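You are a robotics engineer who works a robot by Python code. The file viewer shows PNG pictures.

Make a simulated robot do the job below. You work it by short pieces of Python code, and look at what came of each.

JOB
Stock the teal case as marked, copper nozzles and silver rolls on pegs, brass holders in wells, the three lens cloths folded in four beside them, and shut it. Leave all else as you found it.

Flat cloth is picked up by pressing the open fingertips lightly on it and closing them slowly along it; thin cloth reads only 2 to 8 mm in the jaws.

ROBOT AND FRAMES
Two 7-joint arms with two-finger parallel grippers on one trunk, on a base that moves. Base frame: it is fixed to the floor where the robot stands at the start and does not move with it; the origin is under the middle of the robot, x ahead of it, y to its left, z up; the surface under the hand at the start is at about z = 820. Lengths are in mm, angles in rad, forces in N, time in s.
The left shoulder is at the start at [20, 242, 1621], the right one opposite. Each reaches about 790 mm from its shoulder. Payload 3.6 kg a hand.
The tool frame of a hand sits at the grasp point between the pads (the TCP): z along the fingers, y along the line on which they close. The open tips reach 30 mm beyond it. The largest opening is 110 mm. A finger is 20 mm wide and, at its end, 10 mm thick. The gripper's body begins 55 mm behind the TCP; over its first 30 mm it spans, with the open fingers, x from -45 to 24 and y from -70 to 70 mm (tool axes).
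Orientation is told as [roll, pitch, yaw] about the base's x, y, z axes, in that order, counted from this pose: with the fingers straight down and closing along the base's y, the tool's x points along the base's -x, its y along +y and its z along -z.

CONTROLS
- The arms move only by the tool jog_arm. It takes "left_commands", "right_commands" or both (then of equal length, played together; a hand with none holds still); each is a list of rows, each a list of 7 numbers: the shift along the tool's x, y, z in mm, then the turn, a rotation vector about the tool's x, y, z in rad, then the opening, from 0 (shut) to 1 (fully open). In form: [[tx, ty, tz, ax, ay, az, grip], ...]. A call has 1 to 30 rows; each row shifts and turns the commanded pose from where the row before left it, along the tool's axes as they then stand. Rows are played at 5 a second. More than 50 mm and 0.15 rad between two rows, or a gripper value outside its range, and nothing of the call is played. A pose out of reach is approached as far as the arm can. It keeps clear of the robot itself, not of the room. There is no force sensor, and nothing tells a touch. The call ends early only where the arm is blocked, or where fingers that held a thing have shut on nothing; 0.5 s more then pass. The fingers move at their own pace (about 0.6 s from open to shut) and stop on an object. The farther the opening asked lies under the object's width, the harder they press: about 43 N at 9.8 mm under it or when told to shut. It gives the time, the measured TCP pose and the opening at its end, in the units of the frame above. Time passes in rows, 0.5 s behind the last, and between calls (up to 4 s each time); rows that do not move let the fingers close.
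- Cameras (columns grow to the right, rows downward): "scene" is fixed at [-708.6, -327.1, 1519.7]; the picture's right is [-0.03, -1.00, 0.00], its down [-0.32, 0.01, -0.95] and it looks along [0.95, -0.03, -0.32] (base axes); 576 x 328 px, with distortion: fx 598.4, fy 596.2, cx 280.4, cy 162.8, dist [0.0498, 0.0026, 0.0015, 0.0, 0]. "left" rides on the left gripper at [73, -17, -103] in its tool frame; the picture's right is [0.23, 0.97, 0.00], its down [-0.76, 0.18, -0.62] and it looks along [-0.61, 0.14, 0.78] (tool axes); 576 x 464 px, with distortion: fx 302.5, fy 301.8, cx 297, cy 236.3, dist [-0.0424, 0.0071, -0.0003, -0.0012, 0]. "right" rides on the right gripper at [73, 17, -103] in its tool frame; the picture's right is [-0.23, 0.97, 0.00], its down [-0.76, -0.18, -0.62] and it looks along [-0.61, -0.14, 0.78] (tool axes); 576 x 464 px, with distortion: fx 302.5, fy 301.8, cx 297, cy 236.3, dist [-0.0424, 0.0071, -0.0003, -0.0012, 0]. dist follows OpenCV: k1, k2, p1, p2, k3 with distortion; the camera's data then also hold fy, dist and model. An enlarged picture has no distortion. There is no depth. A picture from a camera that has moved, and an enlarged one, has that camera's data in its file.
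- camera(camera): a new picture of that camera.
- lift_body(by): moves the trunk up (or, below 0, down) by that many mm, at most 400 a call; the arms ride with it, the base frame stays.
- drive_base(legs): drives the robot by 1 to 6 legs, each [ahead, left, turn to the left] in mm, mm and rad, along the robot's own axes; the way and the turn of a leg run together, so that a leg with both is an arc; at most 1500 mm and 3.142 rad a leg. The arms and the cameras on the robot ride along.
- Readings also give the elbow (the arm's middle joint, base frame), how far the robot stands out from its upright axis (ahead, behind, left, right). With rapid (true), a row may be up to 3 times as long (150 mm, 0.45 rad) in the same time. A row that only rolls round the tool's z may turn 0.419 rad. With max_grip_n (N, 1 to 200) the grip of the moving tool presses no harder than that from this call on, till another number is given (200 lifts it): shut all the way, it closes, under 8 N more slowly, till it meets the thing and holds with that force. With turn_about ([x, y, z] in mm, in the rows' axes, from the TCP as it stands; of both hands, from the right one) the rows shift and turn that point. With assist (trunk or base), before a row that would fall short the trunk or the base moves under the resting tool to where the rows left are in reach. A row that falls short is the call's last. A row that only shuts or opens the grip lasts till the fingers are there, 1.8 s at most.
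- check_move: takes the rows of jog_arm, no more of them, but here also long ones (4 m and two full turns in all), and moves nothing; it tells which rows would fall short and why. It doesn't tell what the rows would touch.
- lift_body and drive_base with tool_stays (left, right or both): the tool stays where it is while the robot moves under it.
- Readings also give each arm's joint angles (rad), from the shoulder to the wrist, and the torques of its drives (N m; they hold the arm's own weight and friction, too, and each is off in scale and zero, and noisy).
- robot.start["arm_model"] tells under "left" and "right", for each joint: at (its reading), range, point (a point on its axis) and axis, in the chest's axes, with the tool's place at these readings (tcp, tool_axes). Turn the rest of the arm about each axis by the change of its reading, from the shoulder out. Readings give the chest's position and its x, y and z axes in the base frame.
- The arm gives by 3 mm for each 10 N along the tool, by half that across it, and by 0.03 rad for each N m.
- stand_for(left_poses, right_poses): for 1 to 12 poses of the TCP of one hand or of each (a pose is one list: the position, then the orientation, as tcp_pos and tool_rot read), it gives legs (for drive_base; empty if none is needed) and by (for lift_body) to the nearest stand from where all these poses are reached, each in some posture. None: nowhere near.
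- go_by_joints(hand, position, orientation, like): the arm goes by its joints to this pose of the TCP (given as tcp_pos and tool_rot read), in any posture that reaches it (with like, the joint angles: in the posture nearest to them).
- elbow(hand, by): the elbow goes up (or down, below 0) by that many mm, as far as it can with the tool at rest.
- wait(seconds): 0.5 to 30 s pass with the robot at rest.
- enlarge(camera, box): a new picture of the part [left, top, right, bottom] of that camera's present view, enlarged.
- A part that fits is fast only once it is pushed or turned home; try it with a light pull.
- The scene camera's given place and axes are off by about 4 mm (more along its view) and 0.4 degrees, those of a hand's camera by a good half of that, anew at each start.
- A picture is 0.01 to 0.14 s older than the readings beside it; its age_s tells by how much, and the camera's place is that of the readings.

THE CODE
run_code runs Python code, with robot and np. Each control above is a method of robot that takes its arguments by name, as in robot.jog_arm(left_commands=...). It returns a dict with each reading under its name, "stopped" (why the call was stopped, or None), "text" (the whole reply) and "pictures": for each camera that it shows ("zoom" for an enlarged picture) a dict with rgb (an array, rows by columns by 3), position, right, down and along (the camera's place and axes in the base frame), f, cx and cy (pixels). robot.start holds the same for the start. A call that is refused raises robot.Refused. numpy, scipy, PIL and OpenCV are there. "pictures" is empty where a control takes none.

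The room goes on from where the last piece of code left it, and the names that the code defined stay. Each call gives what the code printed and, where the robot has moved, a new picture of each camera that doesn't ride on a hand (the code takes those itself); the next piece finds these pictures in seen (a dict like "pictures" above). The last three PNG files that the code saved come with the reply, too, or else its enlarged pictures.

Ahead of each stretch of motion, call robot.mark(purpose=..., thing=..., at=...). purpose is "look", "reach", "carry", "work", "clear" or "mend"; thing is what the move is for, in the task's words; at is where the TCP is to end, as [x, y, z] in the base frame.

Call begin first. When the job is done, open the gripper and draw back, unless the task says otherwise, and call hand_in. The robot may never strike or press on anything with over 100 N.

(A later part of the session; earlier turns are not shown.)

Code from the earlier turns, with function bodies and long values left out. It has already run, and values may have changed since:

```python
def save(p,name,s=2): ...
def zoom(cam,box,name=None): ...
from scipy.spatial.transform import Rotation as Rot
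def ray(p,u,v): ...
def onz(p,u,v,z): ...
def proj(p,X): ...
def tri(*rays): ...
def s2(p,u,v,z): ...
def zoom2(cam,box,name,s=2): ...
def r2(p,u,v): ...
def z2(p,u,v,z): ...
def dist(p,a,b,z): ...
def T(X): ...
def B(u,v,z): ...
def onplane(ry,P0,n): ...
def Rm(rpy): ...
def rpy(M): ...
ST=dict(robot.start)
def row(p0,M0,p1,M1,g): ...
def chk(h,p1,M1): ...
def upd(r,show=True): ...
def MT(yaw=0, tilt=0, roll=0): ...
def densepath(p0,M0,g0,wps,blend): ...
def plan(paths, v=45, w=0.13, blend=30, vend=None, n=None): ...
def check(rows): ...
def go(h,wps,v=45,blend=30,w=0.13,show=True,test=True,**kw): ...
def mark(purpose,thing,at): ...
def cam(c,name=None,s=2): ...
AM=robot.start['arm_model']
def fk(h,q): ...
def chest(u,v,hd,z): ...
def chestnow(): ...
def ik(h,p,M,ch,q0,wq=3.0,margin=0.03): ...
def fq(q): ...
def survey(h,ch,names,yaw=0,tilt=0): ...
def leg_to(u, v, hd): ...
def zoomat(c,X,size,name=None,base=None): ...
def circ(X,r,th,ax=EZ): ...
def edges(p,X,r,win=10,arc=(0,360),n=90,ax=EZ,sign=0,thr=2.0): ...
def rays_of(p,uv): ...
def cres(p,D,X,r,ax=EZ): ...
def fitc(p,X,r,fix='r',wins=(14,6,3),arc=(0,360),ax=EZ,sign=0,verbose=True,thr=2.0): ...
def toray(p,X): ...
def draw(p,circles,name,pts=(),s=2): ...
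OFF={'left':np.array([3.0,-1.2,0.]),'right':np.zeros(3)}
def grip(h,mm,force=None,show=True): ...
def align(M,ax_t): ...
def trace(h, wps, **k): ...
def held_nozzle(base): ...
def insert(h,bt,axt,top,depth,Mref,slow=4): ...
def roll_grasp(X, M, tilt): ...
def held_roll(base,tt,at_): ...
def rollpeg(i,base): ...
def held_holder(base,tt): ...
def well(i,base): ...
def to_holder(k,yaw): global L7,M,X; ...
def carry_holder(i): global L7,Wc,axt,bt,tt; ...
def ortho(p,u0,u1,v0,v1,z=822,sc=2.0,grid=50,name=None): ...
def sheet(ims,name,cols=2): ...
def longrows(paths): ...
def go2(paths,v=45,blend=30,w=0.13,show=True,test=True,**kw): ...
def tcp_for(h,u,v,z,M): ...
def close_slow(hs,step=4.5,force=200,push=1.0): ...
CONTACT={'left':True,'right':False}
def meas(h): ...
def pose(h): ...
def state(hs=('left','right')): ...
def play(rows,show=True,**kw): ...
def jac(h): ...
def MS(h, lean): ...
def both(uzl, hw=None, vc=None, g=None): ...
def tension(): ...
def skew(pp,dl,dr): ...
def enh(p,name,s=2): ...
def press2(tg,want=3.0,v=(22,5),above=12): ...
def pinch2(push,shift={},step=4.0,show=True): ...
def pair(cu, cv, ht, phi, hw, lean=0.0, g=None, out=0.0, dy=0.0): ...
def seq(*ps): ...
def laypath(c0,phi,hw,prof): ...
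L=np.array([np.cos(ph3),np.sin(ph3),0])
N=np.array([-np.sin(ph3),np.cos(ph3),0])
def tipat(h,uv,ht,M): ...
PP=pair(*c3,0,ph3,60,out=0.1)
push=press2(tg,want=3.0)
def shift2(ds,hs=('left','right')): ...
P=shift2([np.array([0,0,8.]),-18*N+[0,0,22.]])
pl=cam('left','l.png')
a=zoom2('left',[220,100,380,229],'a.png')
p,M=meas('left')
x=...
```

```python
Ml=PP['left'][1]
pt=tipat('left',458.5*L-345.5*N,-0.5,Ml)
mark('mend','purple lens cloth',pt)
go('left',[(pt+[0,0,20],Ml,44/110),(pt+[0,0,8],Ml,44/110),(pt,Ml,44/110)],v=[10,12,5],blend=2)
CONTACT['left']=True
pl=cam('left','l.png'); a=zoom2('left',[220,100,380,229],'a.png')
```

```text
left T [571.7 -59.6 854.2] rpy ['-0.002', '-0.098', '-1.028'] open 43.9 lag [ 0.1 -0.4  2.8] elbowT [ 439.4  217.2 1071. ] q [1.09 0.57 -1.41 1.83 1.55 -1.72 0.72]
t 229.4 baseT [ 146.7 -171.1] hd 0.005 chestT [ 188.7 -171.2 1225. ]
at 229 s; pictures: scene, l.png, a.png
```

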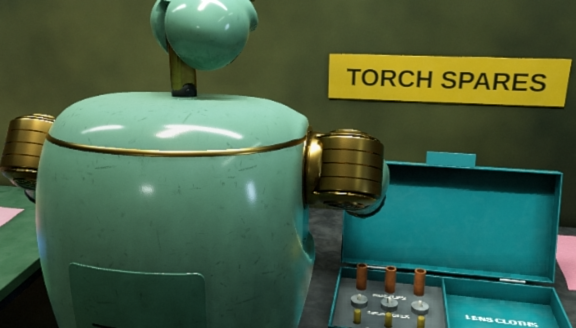

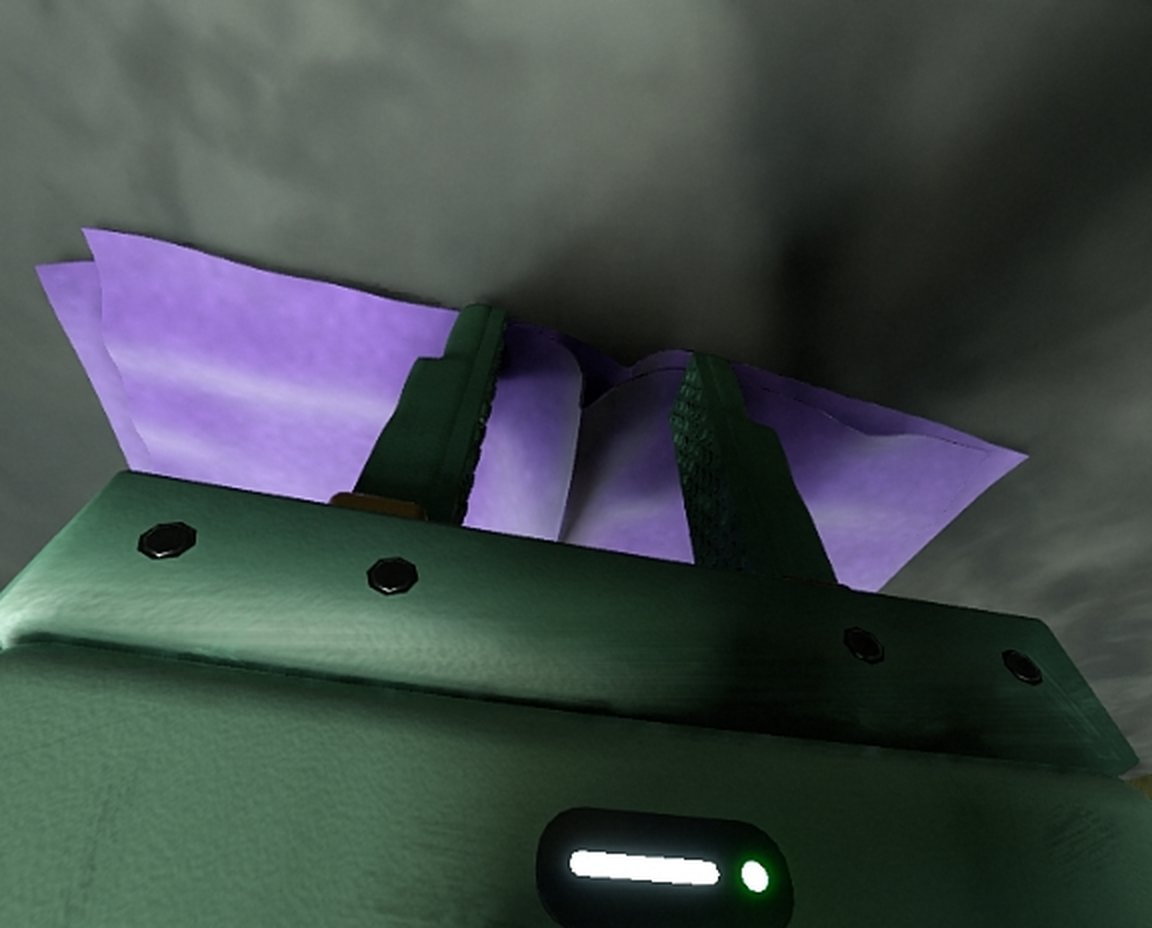

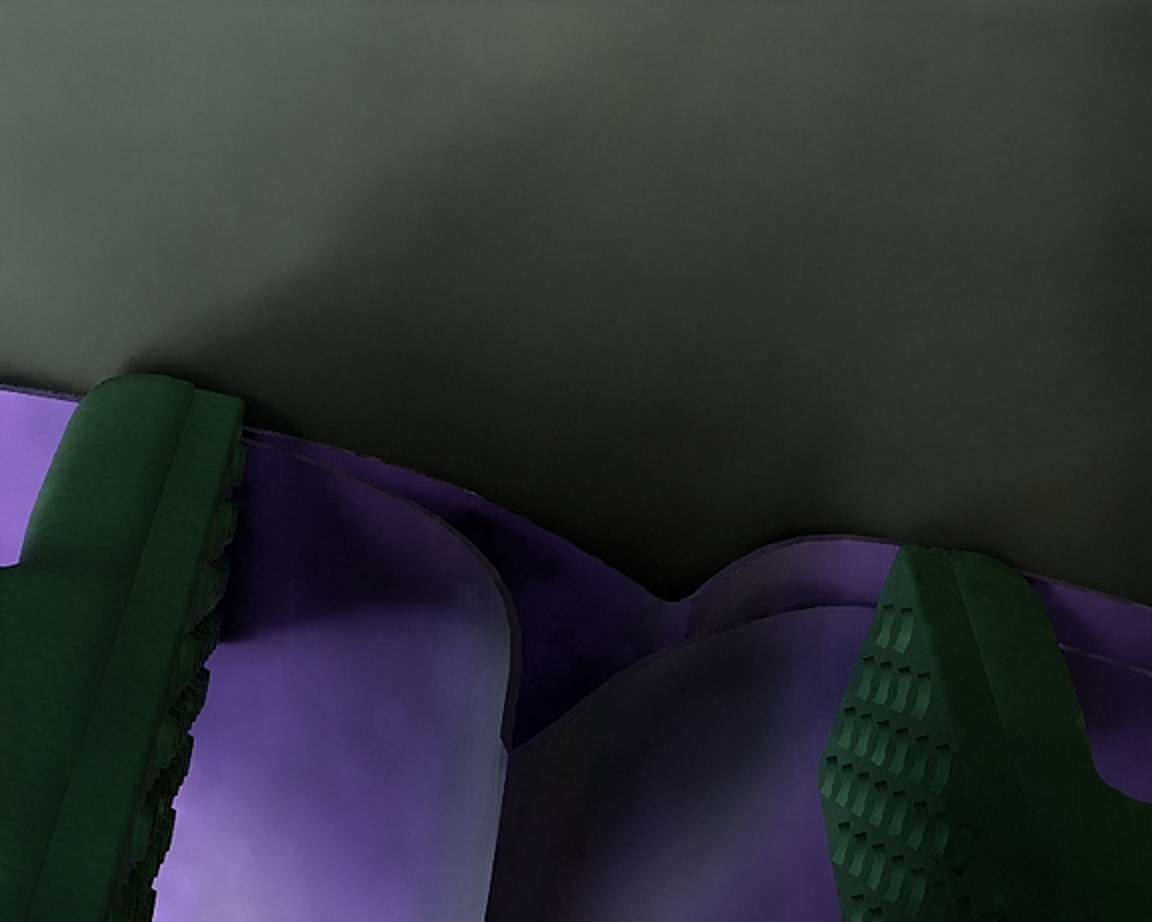

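```python
pinch2({'left':0.2},step=5.0)
pl=cam('left','l.png'); a=zoom2('left',[240,120,360,217],'a.png')
```

```text
left T [571.9 -59.9 854.2] rpy ['-0.002', '-0.098', '-1.035'] open 3.2 lag [ 0.3 -0.8  3. ] elbowT [ 439.4  217.2 1071. ] q [1.09 0.57 -1.41 1.82 1.56 -1.72 0.71]
t 242.2 baseT [ 146.7 -171.1] hd 0.005 chestT [ 189.  -171.5 1224.9]
at 242 s; pictures: scene, l.png, a.png
```

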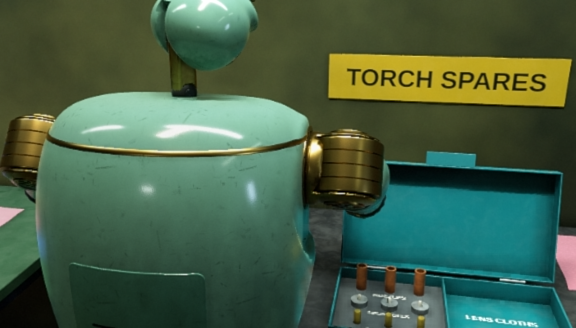

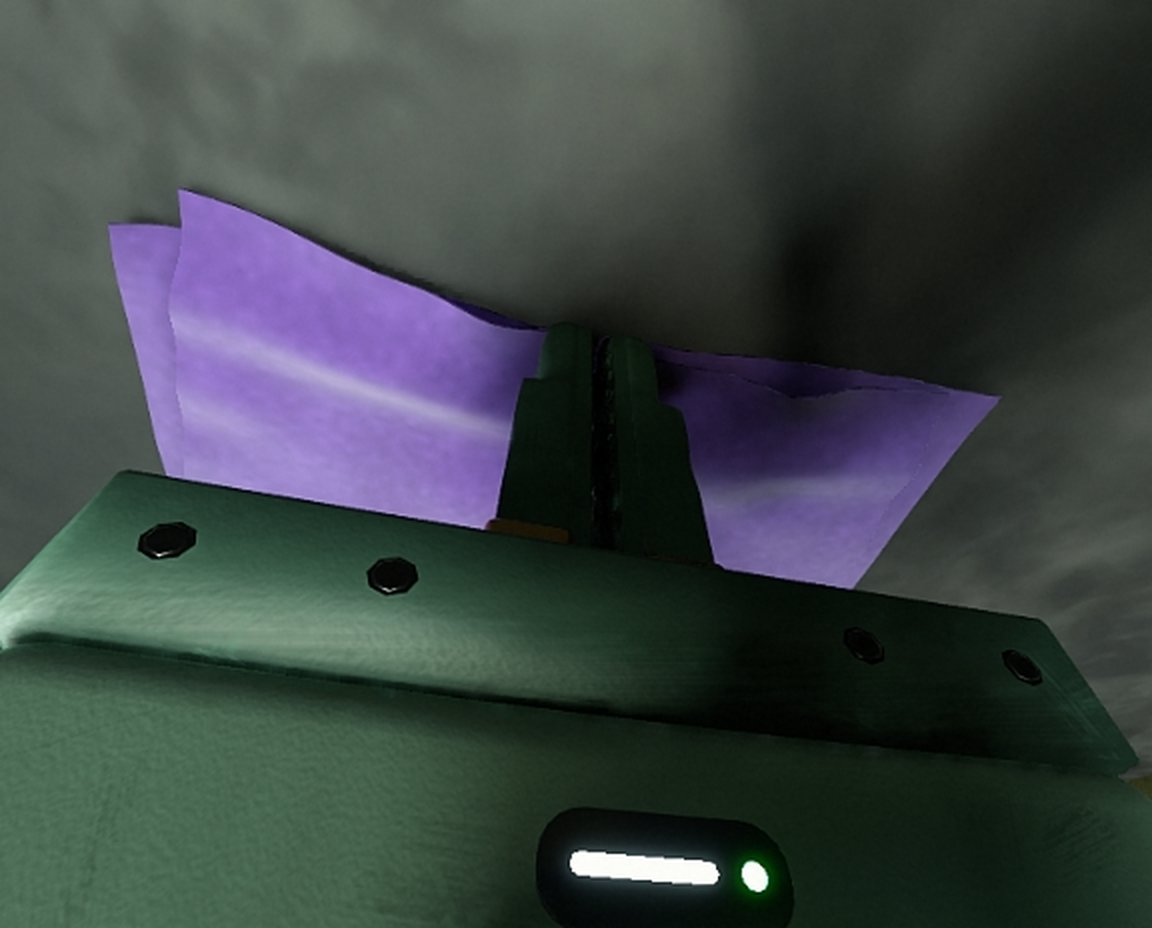

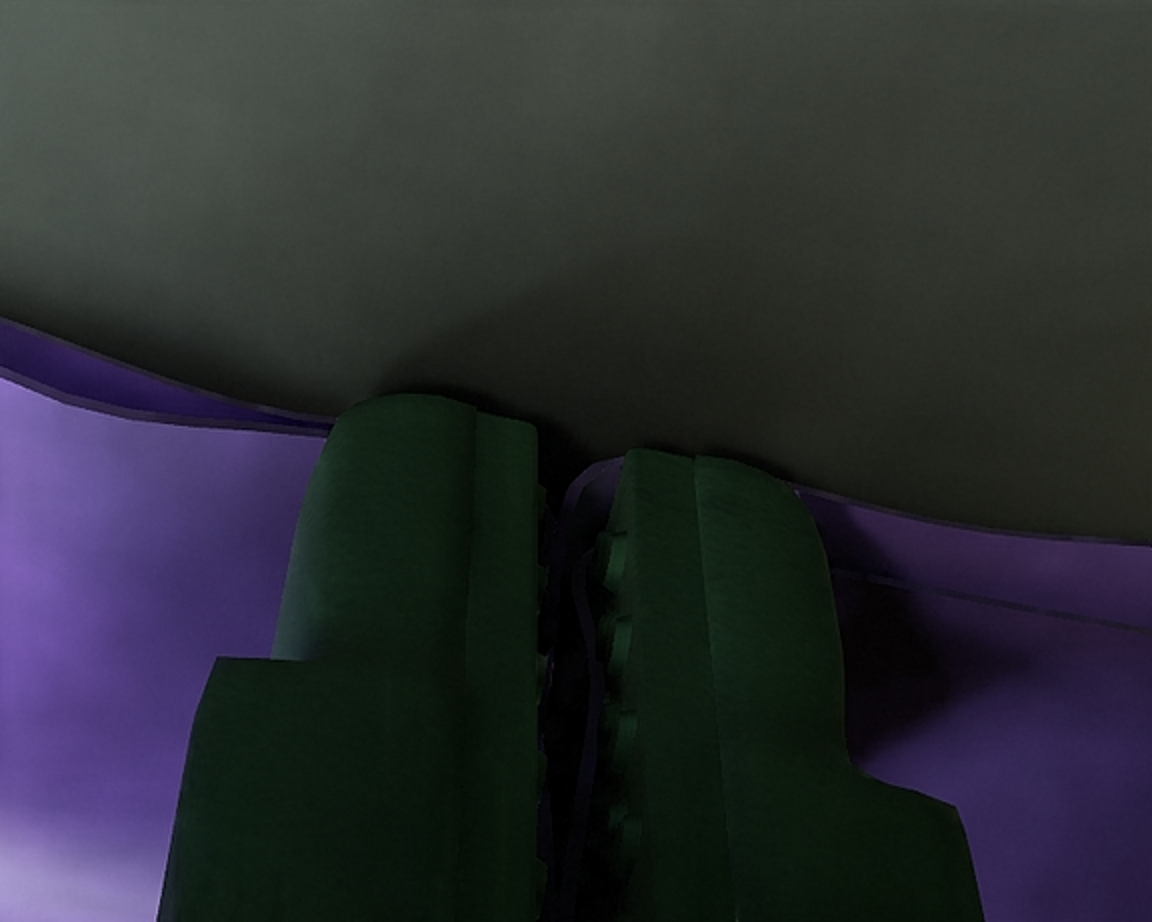

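```python
def dzp(o,dz): return {h:(o[h][0]+[0,0,dz[h]],)+o[h][1:] for h in o}
tips={h:T(meas(h)[0]+30*meas(h)[1][:,2]) for h in ('left','right')}; print(tips)
cc=(tips['left']+tips['right'])/2; dd=tips['left']-tips['right']; ph4=np.arctan2(-dd[0],dd[1]); hw4=np.hypot(*dd[:2])/2; print(cc,np.degrees(ph4),hw4)
DZ={'left':-7,'right':7}
P=seq(dzp(pair(cc[0],cc[1],40,ph4,hw4,out=0.1,dy=0.04),DZ),dzp(pair(cc[0]-5,cc[1],135,ph4,hw4,out=0.1,dy=0.02),DZ),dzp(pair(560,-150,190,ph4/2,hw4,out=0.1),DZ),dzp(pair(520,-171,215,0,hw4,out=0.1),DZ))
print(check(plan(P,v=35))); trace('left',P['left']); trace('right',P['right'])
```

```text
{'left': array([573.3, -62.5, 824.3]), 'right': array([ 628.6, -167.6,  840.3])}
[ 601.  -115.   832.3] 27.73658038395916 59.37462955894471
every row is in reach
   [571.8 -59.9 884.9] [1.15 0.59 -1.41 1.88 1.64 -1.77 0.75] err 0 [ 446.5  221.4 1087.6]
   [566.9 -59.9 979.9] [1.39 0.62 -1.41 2.01 1.93 -1.90 0.89] err 0 [ 466.5  230.8 1149.3]
   [ 545.1  -89.4 1034.9] [1.52 0.55 -1.39 2.05 2.13 -1.99 0.80] err 0 [ 485.1  210.1 1182.8]
   [ 520.  -108.6 1059.9] [1.57 0.49 -1.36 2.09 2.24 -2.03 0.69] err 0 [ 494.3  193.9 1196.5]
   [ 630.1 -170.2  896.4] [1.22 0.17 -1.33 1.35 1.77 -1.88 -0.37] err 0 [ 491.5 -435.3 1088. ]
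   [ 625.1 -170.2  991.4] [1.43 0.21 -1.35 1.48 2.04 -2.01 -0.17] err 0 [ 512.1 -447.4 1149.1]
   [ 574.9 -210.6 1046.4] [1.59 0.40 -1.42 1.83 2.20 -1.97 0.26] err 0 [ 507.4 -506.8 1198.2]
   [ 520.  -233.4 1071.4] [1.71 0.51 -1.46 2.09 2.25 -1.90 0.63] err 0 [ 496.  -539.4 1231.9]
at 242 s; pictures: scene
```

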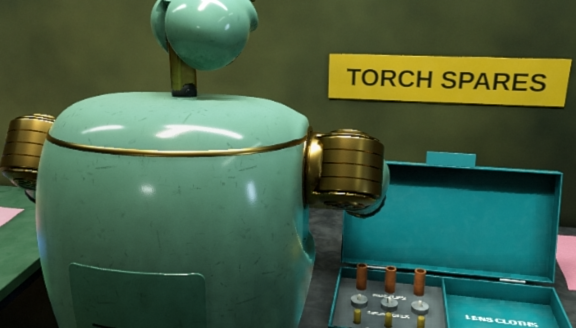

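```python
mark('work','fold purple lens cloth',P['left'][-1][0])
go2(P,v=[22,32,38,38],blend=25)
CONTACT['left']=CONTACT['right']=False
tension()
a=zoom2('left',[220,70,380,199],'a.png'); b=zoom2('right',[220,70,380,199],'b.png')
```

```text
left T [ 520.  -108.9 1059.2] rpy ['-0.005', '-0.098', '-1.571'] open 3.0 lag [-0.  -0.3 -0.7] elbowT [ 495.2  191.4 1192. ] q [1.56 0.48 -1.35 2.09 2.25 -2.06 0.71]
right T [ 520.7 -233.6 1071. ] rpy ['0.000', '-0.101', '1.569'] open 2.3 lag [ 0.7 -0.3 -0.4] elbowT [ 497.1 -538.1 1221. ] q [1.66 0.51 -1.42 2.10 2.26 -1.96 0.66]
t 244.7 baseT [ 146.7 -171.1] hd 0.005 chestT [ 189.8 -171.2 1224.8]
push (u,v) N [array([ 0.2, -0.5]), array([-0.3, -0.7])]
at 245 s; pictures: scene, a.png, b.png
```

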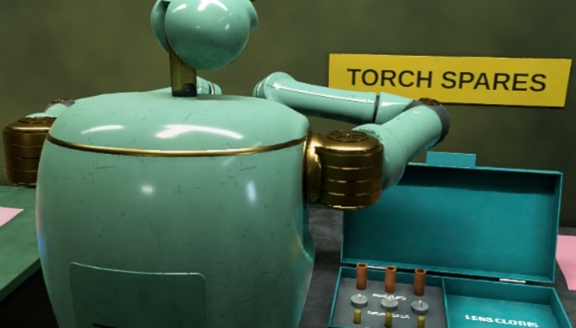

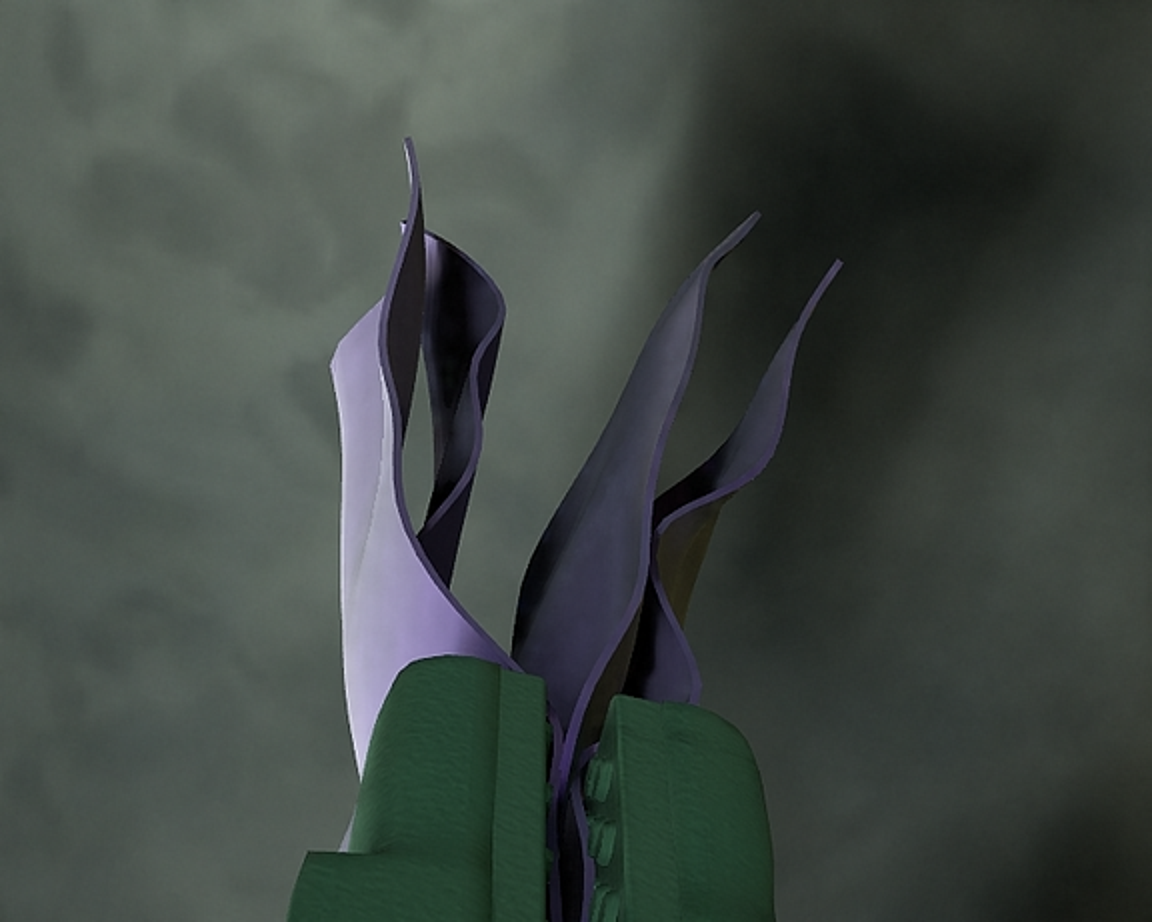

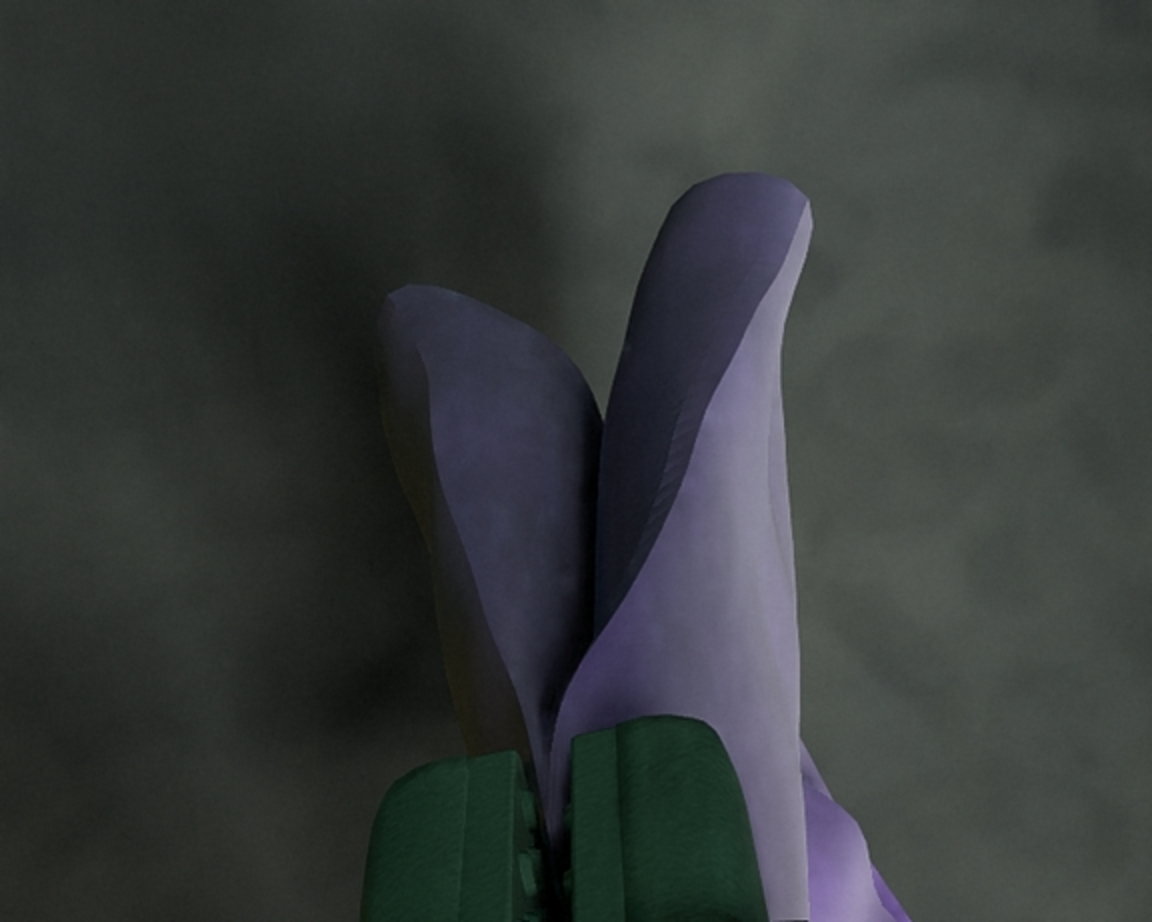

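```python
lg=leg_to(110,-712,0); print(lg)
mark('carry','purple lens cloth',B(483,-650,1060))
r=robot.drive_base(legs=[lg]); upd(r); print(r['stopped'])
pl=cam('left','l.png'); pr=cam('right','r.png')
```

```text
[-38.0345077564077, -540.7810333688559, -0.0050000000000000044]
left T [ 486.2 -644.  1059.5] rpy ['-0.005', '-0.096', '-1.564'] open 3.0 lag [ -33.8 -535.4   -0.4] elbowT [ 460.  -342.6 1192. ] q [1.56 0.48 -1.35 2.09 2.25 -2.06 0.71]
right T [ 486.4 -768.3 1071.2] rpy ['0.000', '-0.101', '1.576'] open 2.3 lag [ -33.6 -534.9   -0.2] elbowT [  465.  -1072.7  1221. ] q [1.66 0.51 -1.42 2.09 2.26 -1.96 0.66]
t 248.9 baseT [ 116.1 -707.4] hd 0.009 chestT [ 155.8 -707.9 1224.7]
None
at 249 s; pictures: scene, l.png, r.png
```

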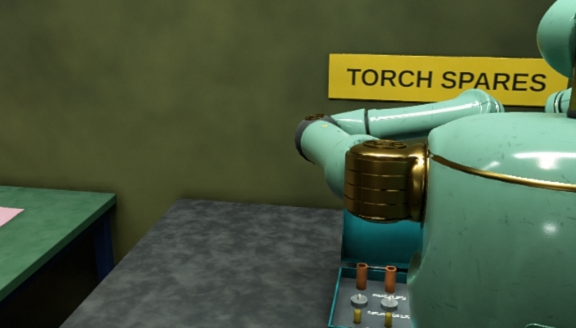

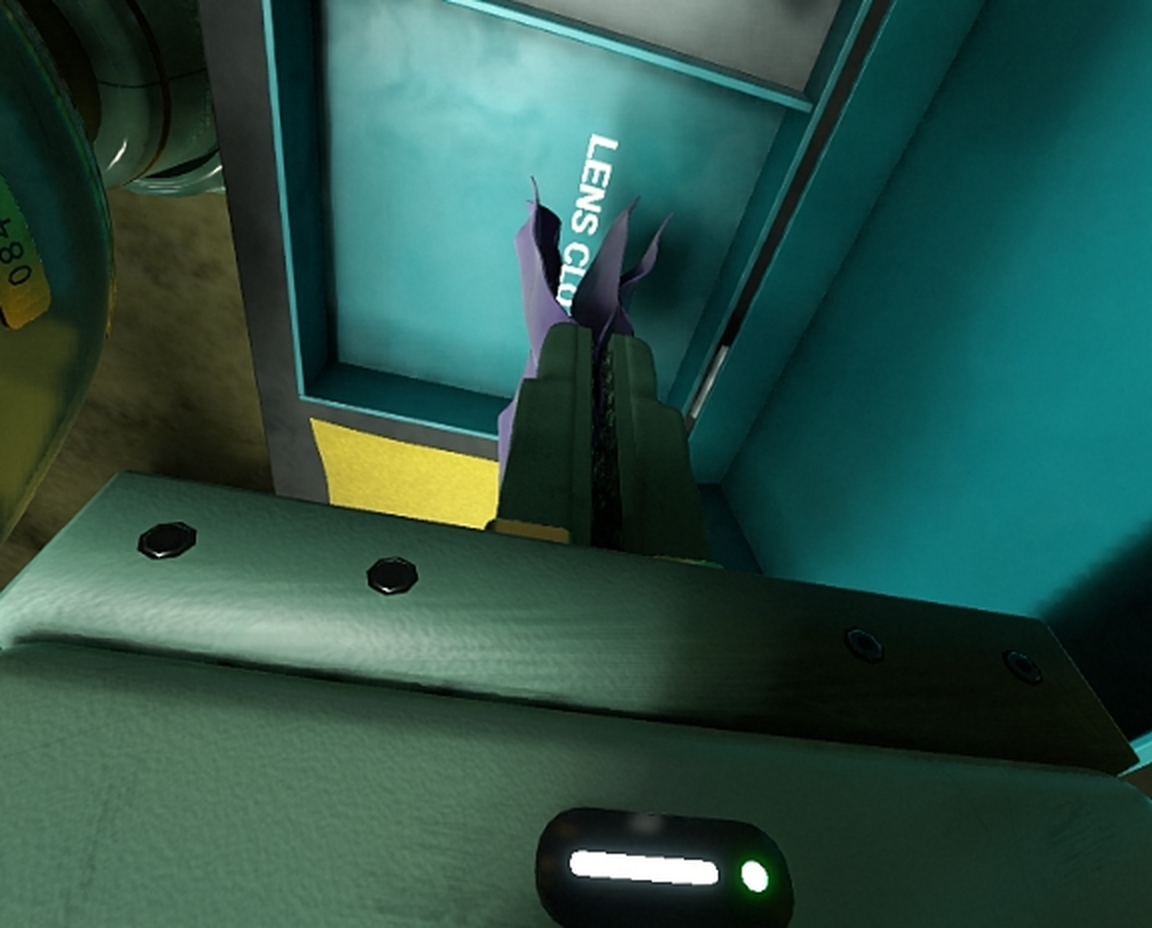

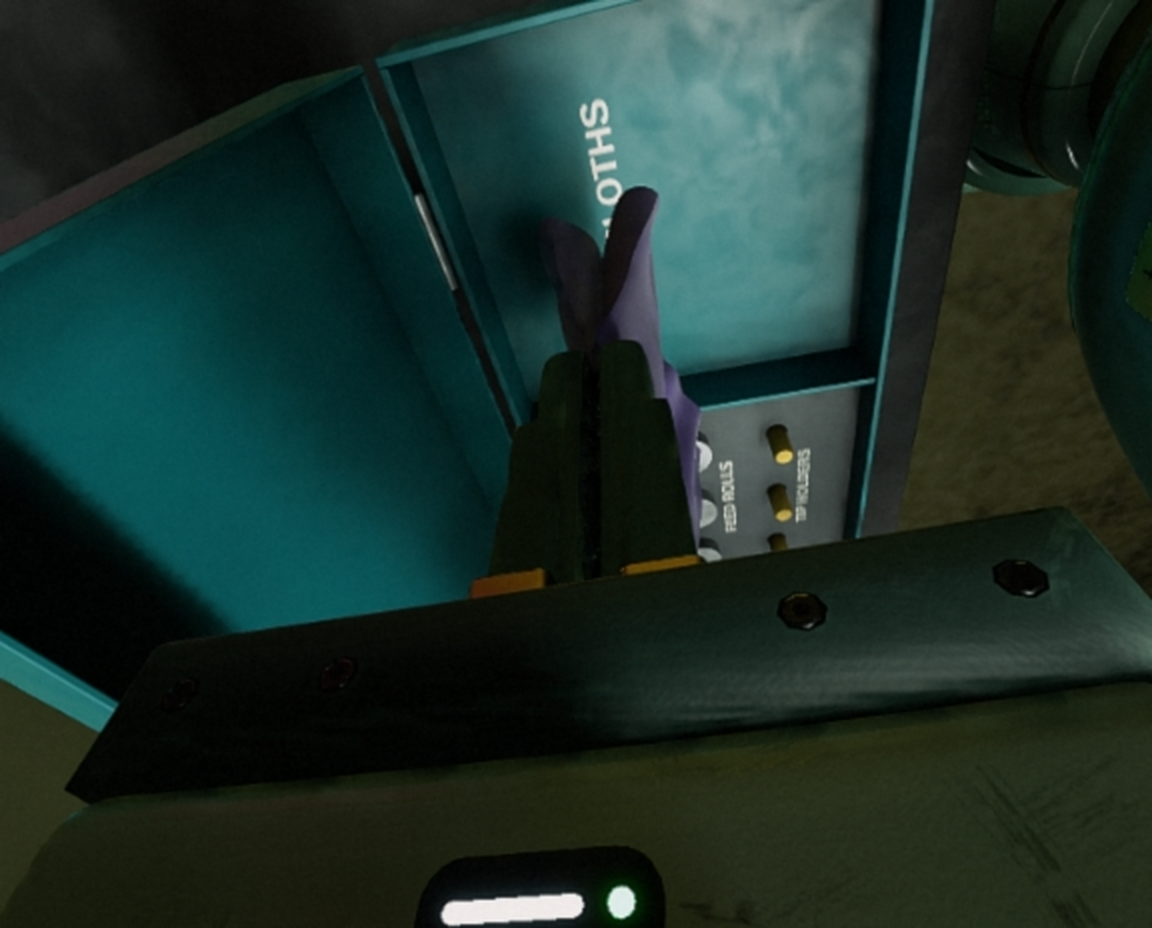

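```python
print(T(z2(pl,302,399,864)),T(z2(pl,812,106,864)),T(z2(pl,338,362,823.5)),T(z2(pr,381,63,864)),T(z2(pr,875,380,864)))
def baypath(prof,vc=-712,hw=hw4,DZ=DZ,z0=3.5):
    return seq(*[dzp(pair(u,vc,z0+ht,0,hw,lean=ln,out=0.1,g=g),{h:DZ[h]*k for h in DZ}) for u,ht,ln,k,g in prof])
P=baypath([(520,175,0.05,1,None),(545,132,0.12,1,None),(490,100,0.3,1,None),(440,55,0.32,0.8,None),(402,6,0.25,0.2,None)])
print(check(plan(P,v=28))); trace('left',P['left']); trace('right',P['right'])
```

```text
[ 339.5 -820.   864. ] [ 565.3 -601.8  864. ] [ 347.9 -817.9  823.5] [ 562.  -819.8  864. ] [ 341.2 -597.7  864. ]
every row is in reach
   [ 518.5 -649.6 1023.3] [1.45 0.46 -1.34 2.00 2.07 -2.05 0.60] err 0 [ 457.8 -350.6 1160. ]
   [ 541.4 -649.7  980.1] [1.33 0.45 -1.34 1.94 1.85 -1.99 0.51] err 0 [ 449.  -353.1 1125.6]
   [ 481.1 -649.8  947. ] [1.21 0.48 -1.46 2.23 1.54 -2.05 0.78] err 0 [ 431.1 -344.4 1092.6]
   [ 430.6 -649.8  903.2] [1.08 0.48 -1.58 2.32 1.34 -2.08 0.90] err 0 [ 410.4 -346.3 1056.5]
   [ 394.6 -649.7  859. ] [0.97 0.48 -1.65 2.29 1.22 -2.01 0.87] err 0 [ 388.9 -345.1 1030.1]
   [ 518.5 -774.4 1034.8] [1.55 0.52 -1.42 2.03 2.09 -1.94 0.57] err 0 [  461.6 -1076.8  1189.3]
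   [ 541.4 -774.3  991.6] [1.44 0.51 -1.43 1.98 1.88 -1.89 0.49] err 0 [  456.5 -1074.9  1155.8]
   [ 481.1 -774.2  958.5] [1.33 0.54 -1.54 2.28 1.57 -1.95 0.80] err 0 [  444.5 -1080.8  1125.3]
   [ 430.6 -774.2  911.9] [1.20 0.52 -1.67 2.37 1.36 -2.01 0.95] err 0 [  429.3 -1075.7  1085.7]
   [ 394.6 -774.3  859.3] [1.07 0.51 -1.75 2.32 1.20 -1.92 0.91] err 0 [  407.7 -1075.6  1051.9]
at 250 s; pictures: scene
```

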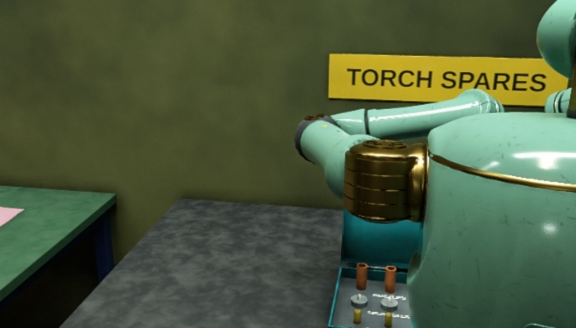

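```python
def baypath(prof,vc=-711,hw=hw4,dz=7,z0=3.5):
    # (u, height, lean, share of the pinch-depth offset that is still vertical, opening)
    out=[]
    for u,ht,ln,k,g in prof:
        f=-np.sqrt(max(0,1-k*k))*dz/hw
        out.append(dzp(pair(u,vc,z0+ht,f,hw,lean=ln,out=0.1,g=g,dy=-f),{'left':-dz*k,'right':dz*k}))
    return seq(*out)
P=baypath([(528,170,0.0,1,None),(546,127,0.05,1,None),(495,102,0.25,0.95,None),(440,58,0.32,0.7,None),(391,7,0.27,0.1,None)])
mark('carry','purple lens cloth',P['left'][-1][0])
go2(P,v=[35,25,28,28,24],blend=14)
pl=cam('left','l.png'); pr=cam('right','r.png')
```

```text
CHECK right hand would fall short: row 13 (row 13: the arm would meet the robot's body; short by 10.0 mm and 0.0 rad; the last pose is in reach with the trunk moved by 50.0 mm; with assist the robot looks for a place from which the rows are in reach)
Traceback (most recent call last):
  File "code105", line 10, in <module>
    go2(P,v=[35,25,28,28,24],blend=14)
    ~~~^^^^^^^^^^^^^^^^^^^^^^^^^^^^^^^
  File "code53", line 7, in go2
    if 'would fall short' in t: print('CHECK',t); raise RuntimeError('unreachable')
                                                  ^^^^^^^^^^^^^^^^^^^^^^^^^^^^^^^^^
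RuntimeError: unreachable
at 250 s; pictures: scene
```

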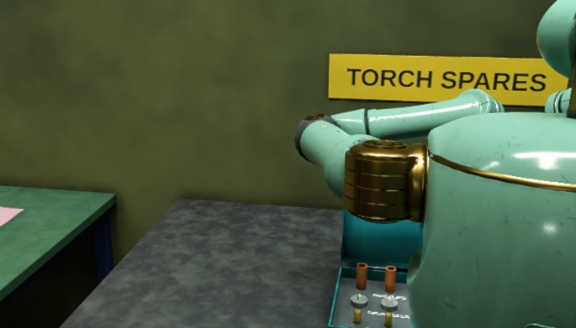

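```python
P=baypath([(528,170,0.0,1,None),(546,127,0.05,1,None),(495,102,0.25,0.95,None),(440,58,0.28,0.7,None),(393,7,0.16,0.1,None)])
mark('carry','purple lens cloth',P['left'][-1][0])
go2(P,v=[35,25,28,28,24],blend=14)
pl=cam('left','l.png'); pr=cam('right','r.png')
```

```text
left T [ 395.4 -649.5  861.4] rpy ['0.161', '-0.103', '-1.568'] open 3.2 lag [ 0.3 -0.5  0.1] elbowT [ 392.3 -342.2 1035.9] q [0.99 0.49 -1.61 2.27 1.32 -1.96 0.81]
right T [ 381.1 -772.1  860.9] rpy ['-0.163', '-0.103', '1.567'] open 2.3 lag [-0.2  0.9  0.7] elbowT [  410.8 -1073.7  1057. ] q [1.08 0.51 -1.75 2.33 1.28 -1.89 0.90]
t 253.3 baseT [ 116.1 -707.2] hd 0.009 chestT [ 155.2 -707.1 1225.6]
at 253 s; pictures: scene, l.png, r.png
```

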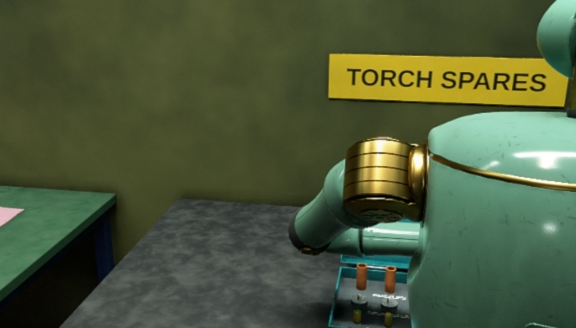

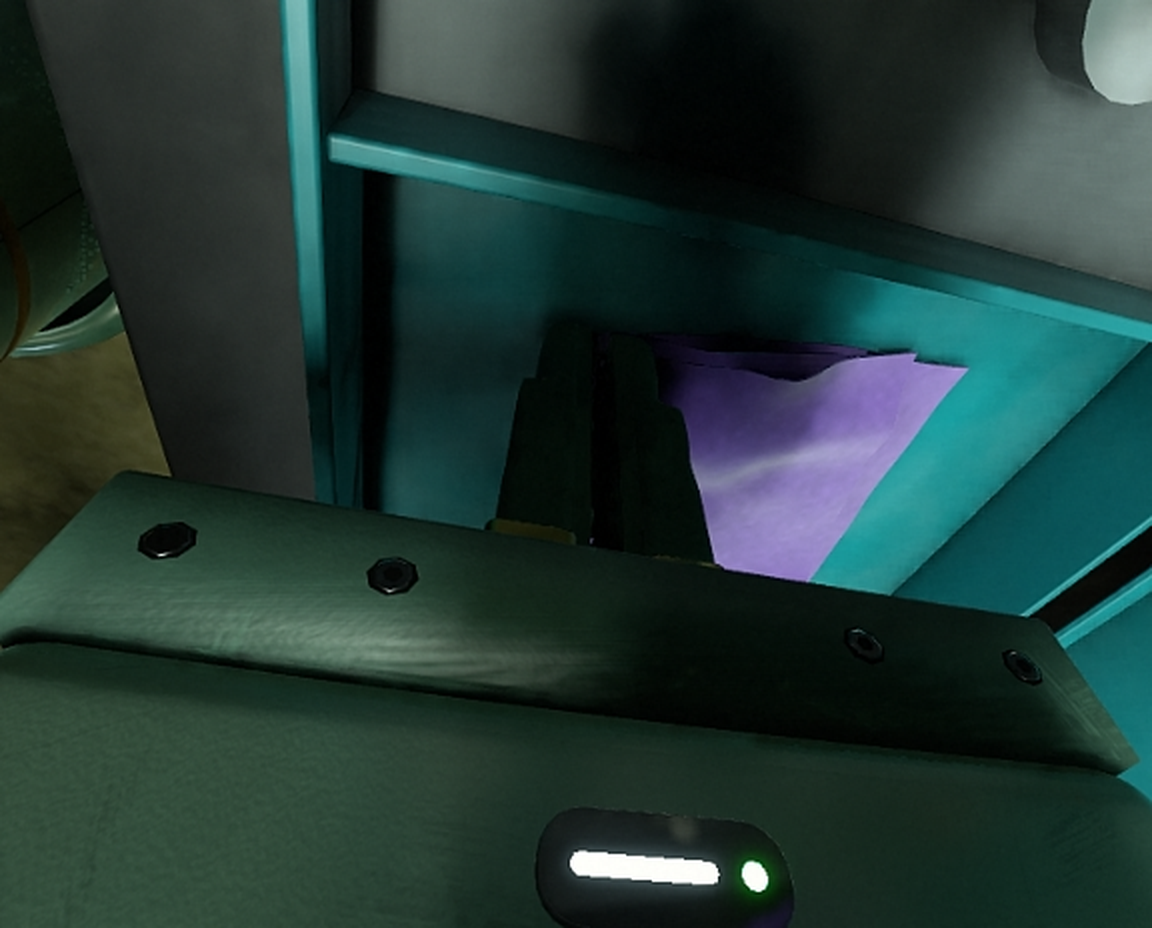

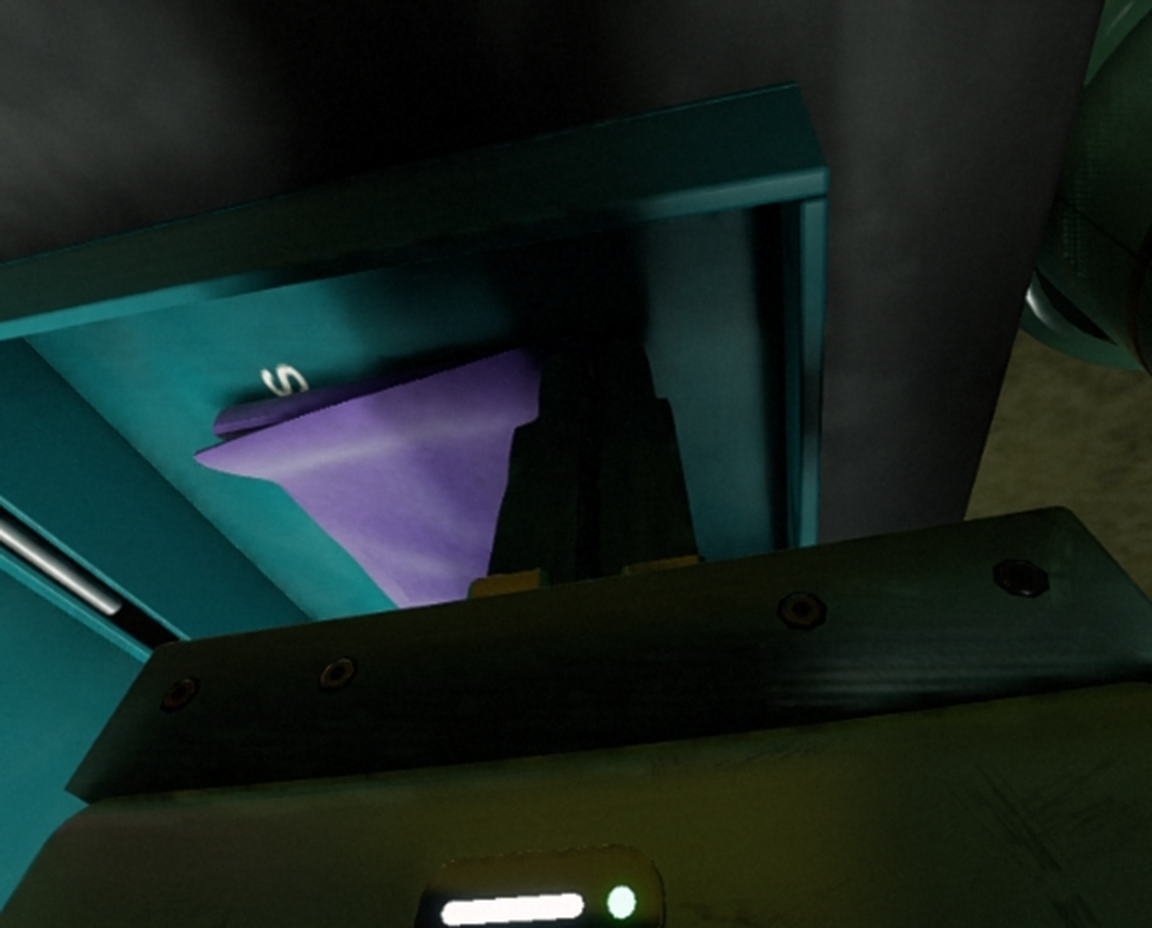

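```python
P=baypath([(393,8,0.14,0.1,16),(384,22,0.08,0.1,18),(374,50,0.0,0.1,18),(400,110,0.0,0.1,30)])
mark('clear','purple lens cloth',P['left'][-1][0])
go2(P,v=[10,12,16,35],blend=6)
pl=cam('left','l.png'); pr=cam('right','r.png')
sheet([ortho(pl,330,580,-830,-590,z=828,sc=2.4),ortho(pr,330,580,-830,-590,z=828,sc=2.4)],'c.png')
```

```text
left T [ 407.5 -648.8  964.7] rpy ['-0.006', '-0.103', '-1.575'] open 30.1 lag [0.5 0.2 0. ] elbowT [ 440.8 -344.8 1114. ] q [1.29 0.48 -1.47 2.32 1.90 -2.01 0.88]
right T [ 393.4 -772.4  962.4] rpy ['0.001', '-0.099', '1.573'] open 30.4 lag [ 0.3  0.6 -1.2] elbowT [  450.  -1073.9  1136.1] q [1.38 0.52 -1.58 2.39 1.85 -1.90 0.90]
t 255.2 baseT [ 116.1 -707.2] hd 0.009 chestT [ 155.9 -706.9 1224.9]
at 255 s; pictures: scene, l.png, r.png, c.png
```

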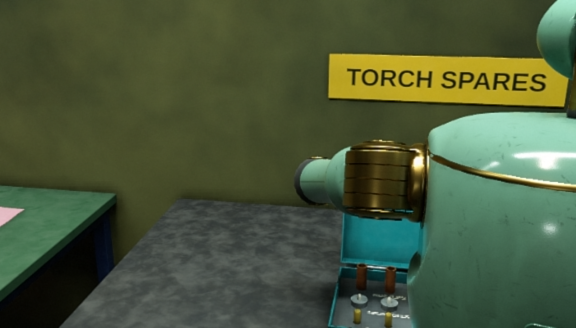

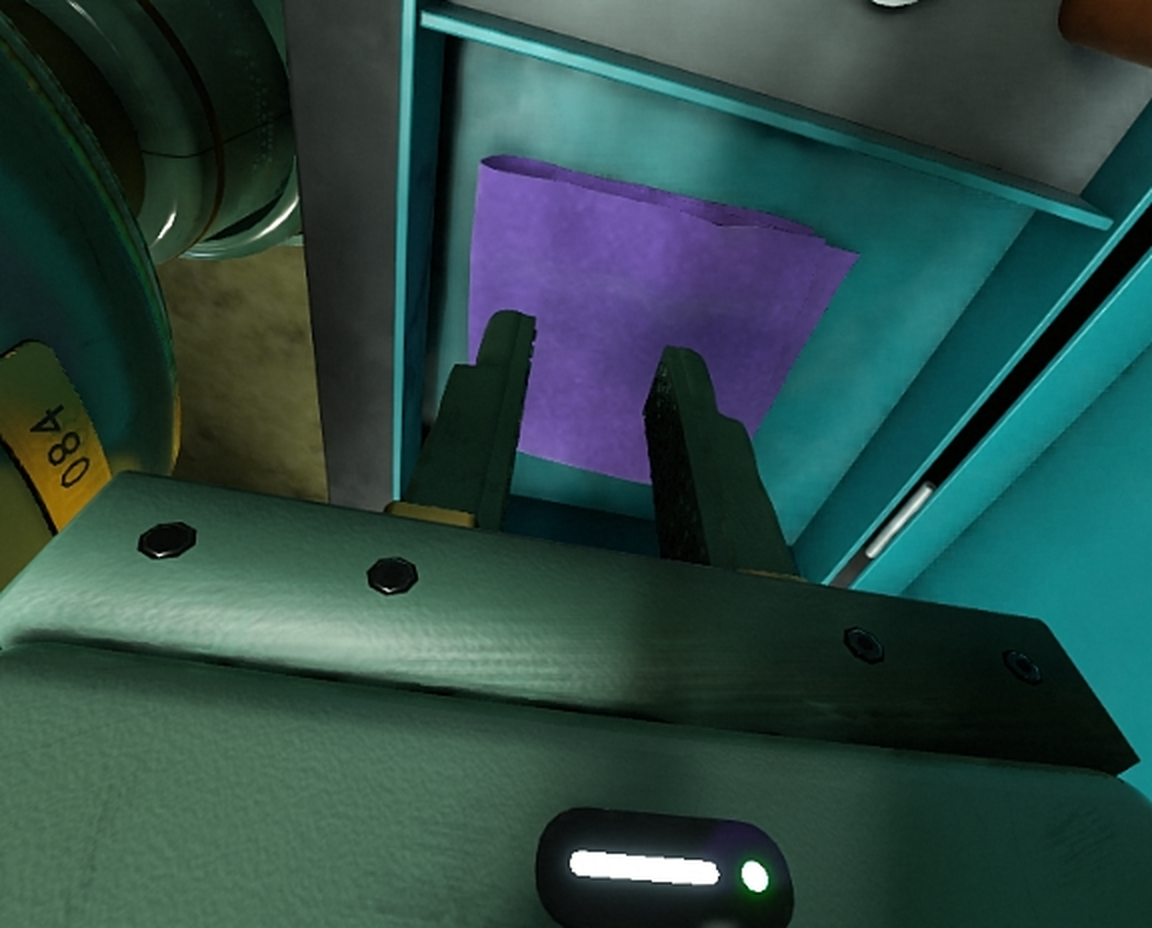

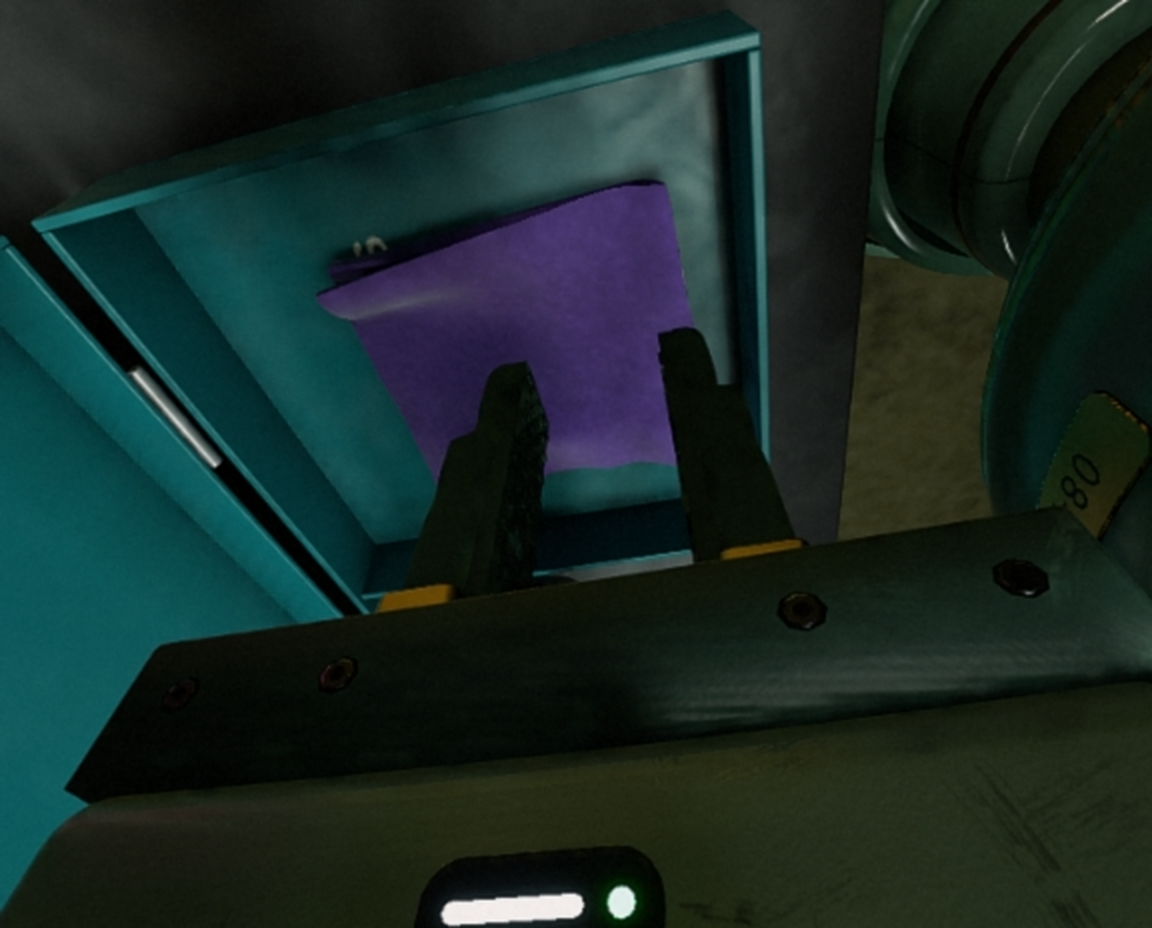

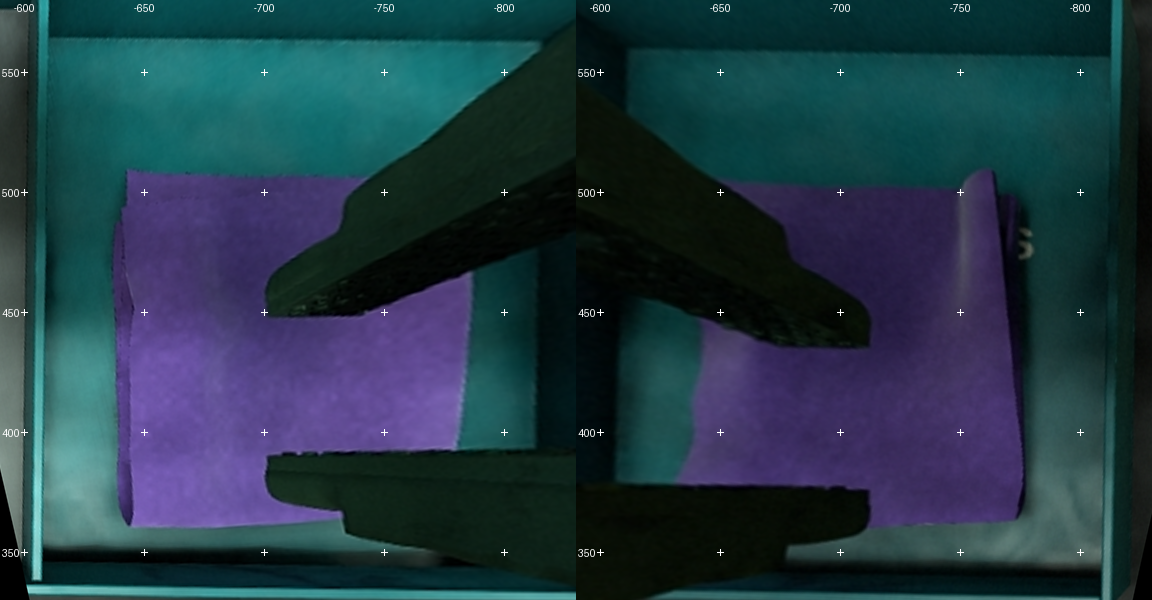

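```python
print(AM['left']['range']); print(AM['right']['range'])
def aspose(p,M):
    R0=Rm([0,0,0]); e=Rot.from_matrix(M@R0.T).as_euler('xyz'); return [float(x) for x in list(p)+list(e)]
print(aspose(*meas('left')),ST['left_tool_rot'])
def stage(phi):
    return [pair(467,-1024,0,phi,131),pair(467,-935,165,phi,131),pair(467,-1050,100,phi,131),pair(467,-1160,5,phi,131,lean=0.2*np.sign(phi)),pair(467,-1090,0,0,62,out=0.1),pair(467,-1090,215,0,62,out=0.1)]
for phi in (np.pi/2,-np.pi/2):
    S=stage(phi)
    r=robot.stand_for(left_poses=[aspose(*s['left'][:2]) for s in S],right_poses=[aspose(*s['right'][:2]) for s in S]); print(phi,r['text'])
```

```text
[[-1.15192, 2.96706], [-0.40143, 2.56563], [-2.56563, 2.56563], [0.03491, 2.51327], [-2.86234, 2.86234], [-2.86234, 2.86234], [-3.00197, 3.00197]]
[[-1.15192, 2.96706], [-0.40143, 2.56563], [-2.56563, 2.56563], [0.03491, 2.51327], [-2.86234, 2.86234], [-2.86234, 2.86234], [-3.00197, 3.00197]]
[257.5, -721.6, 964.7, -0.005999999999999783, -0.10299999999999998, -1.7929999999999993] [-0.006, -0.103, -1.793]
1.5707963267948966 legs: None
by: None
-1.5707963267948966 legs: None
by: None
at 255 s; pictures: scene
```

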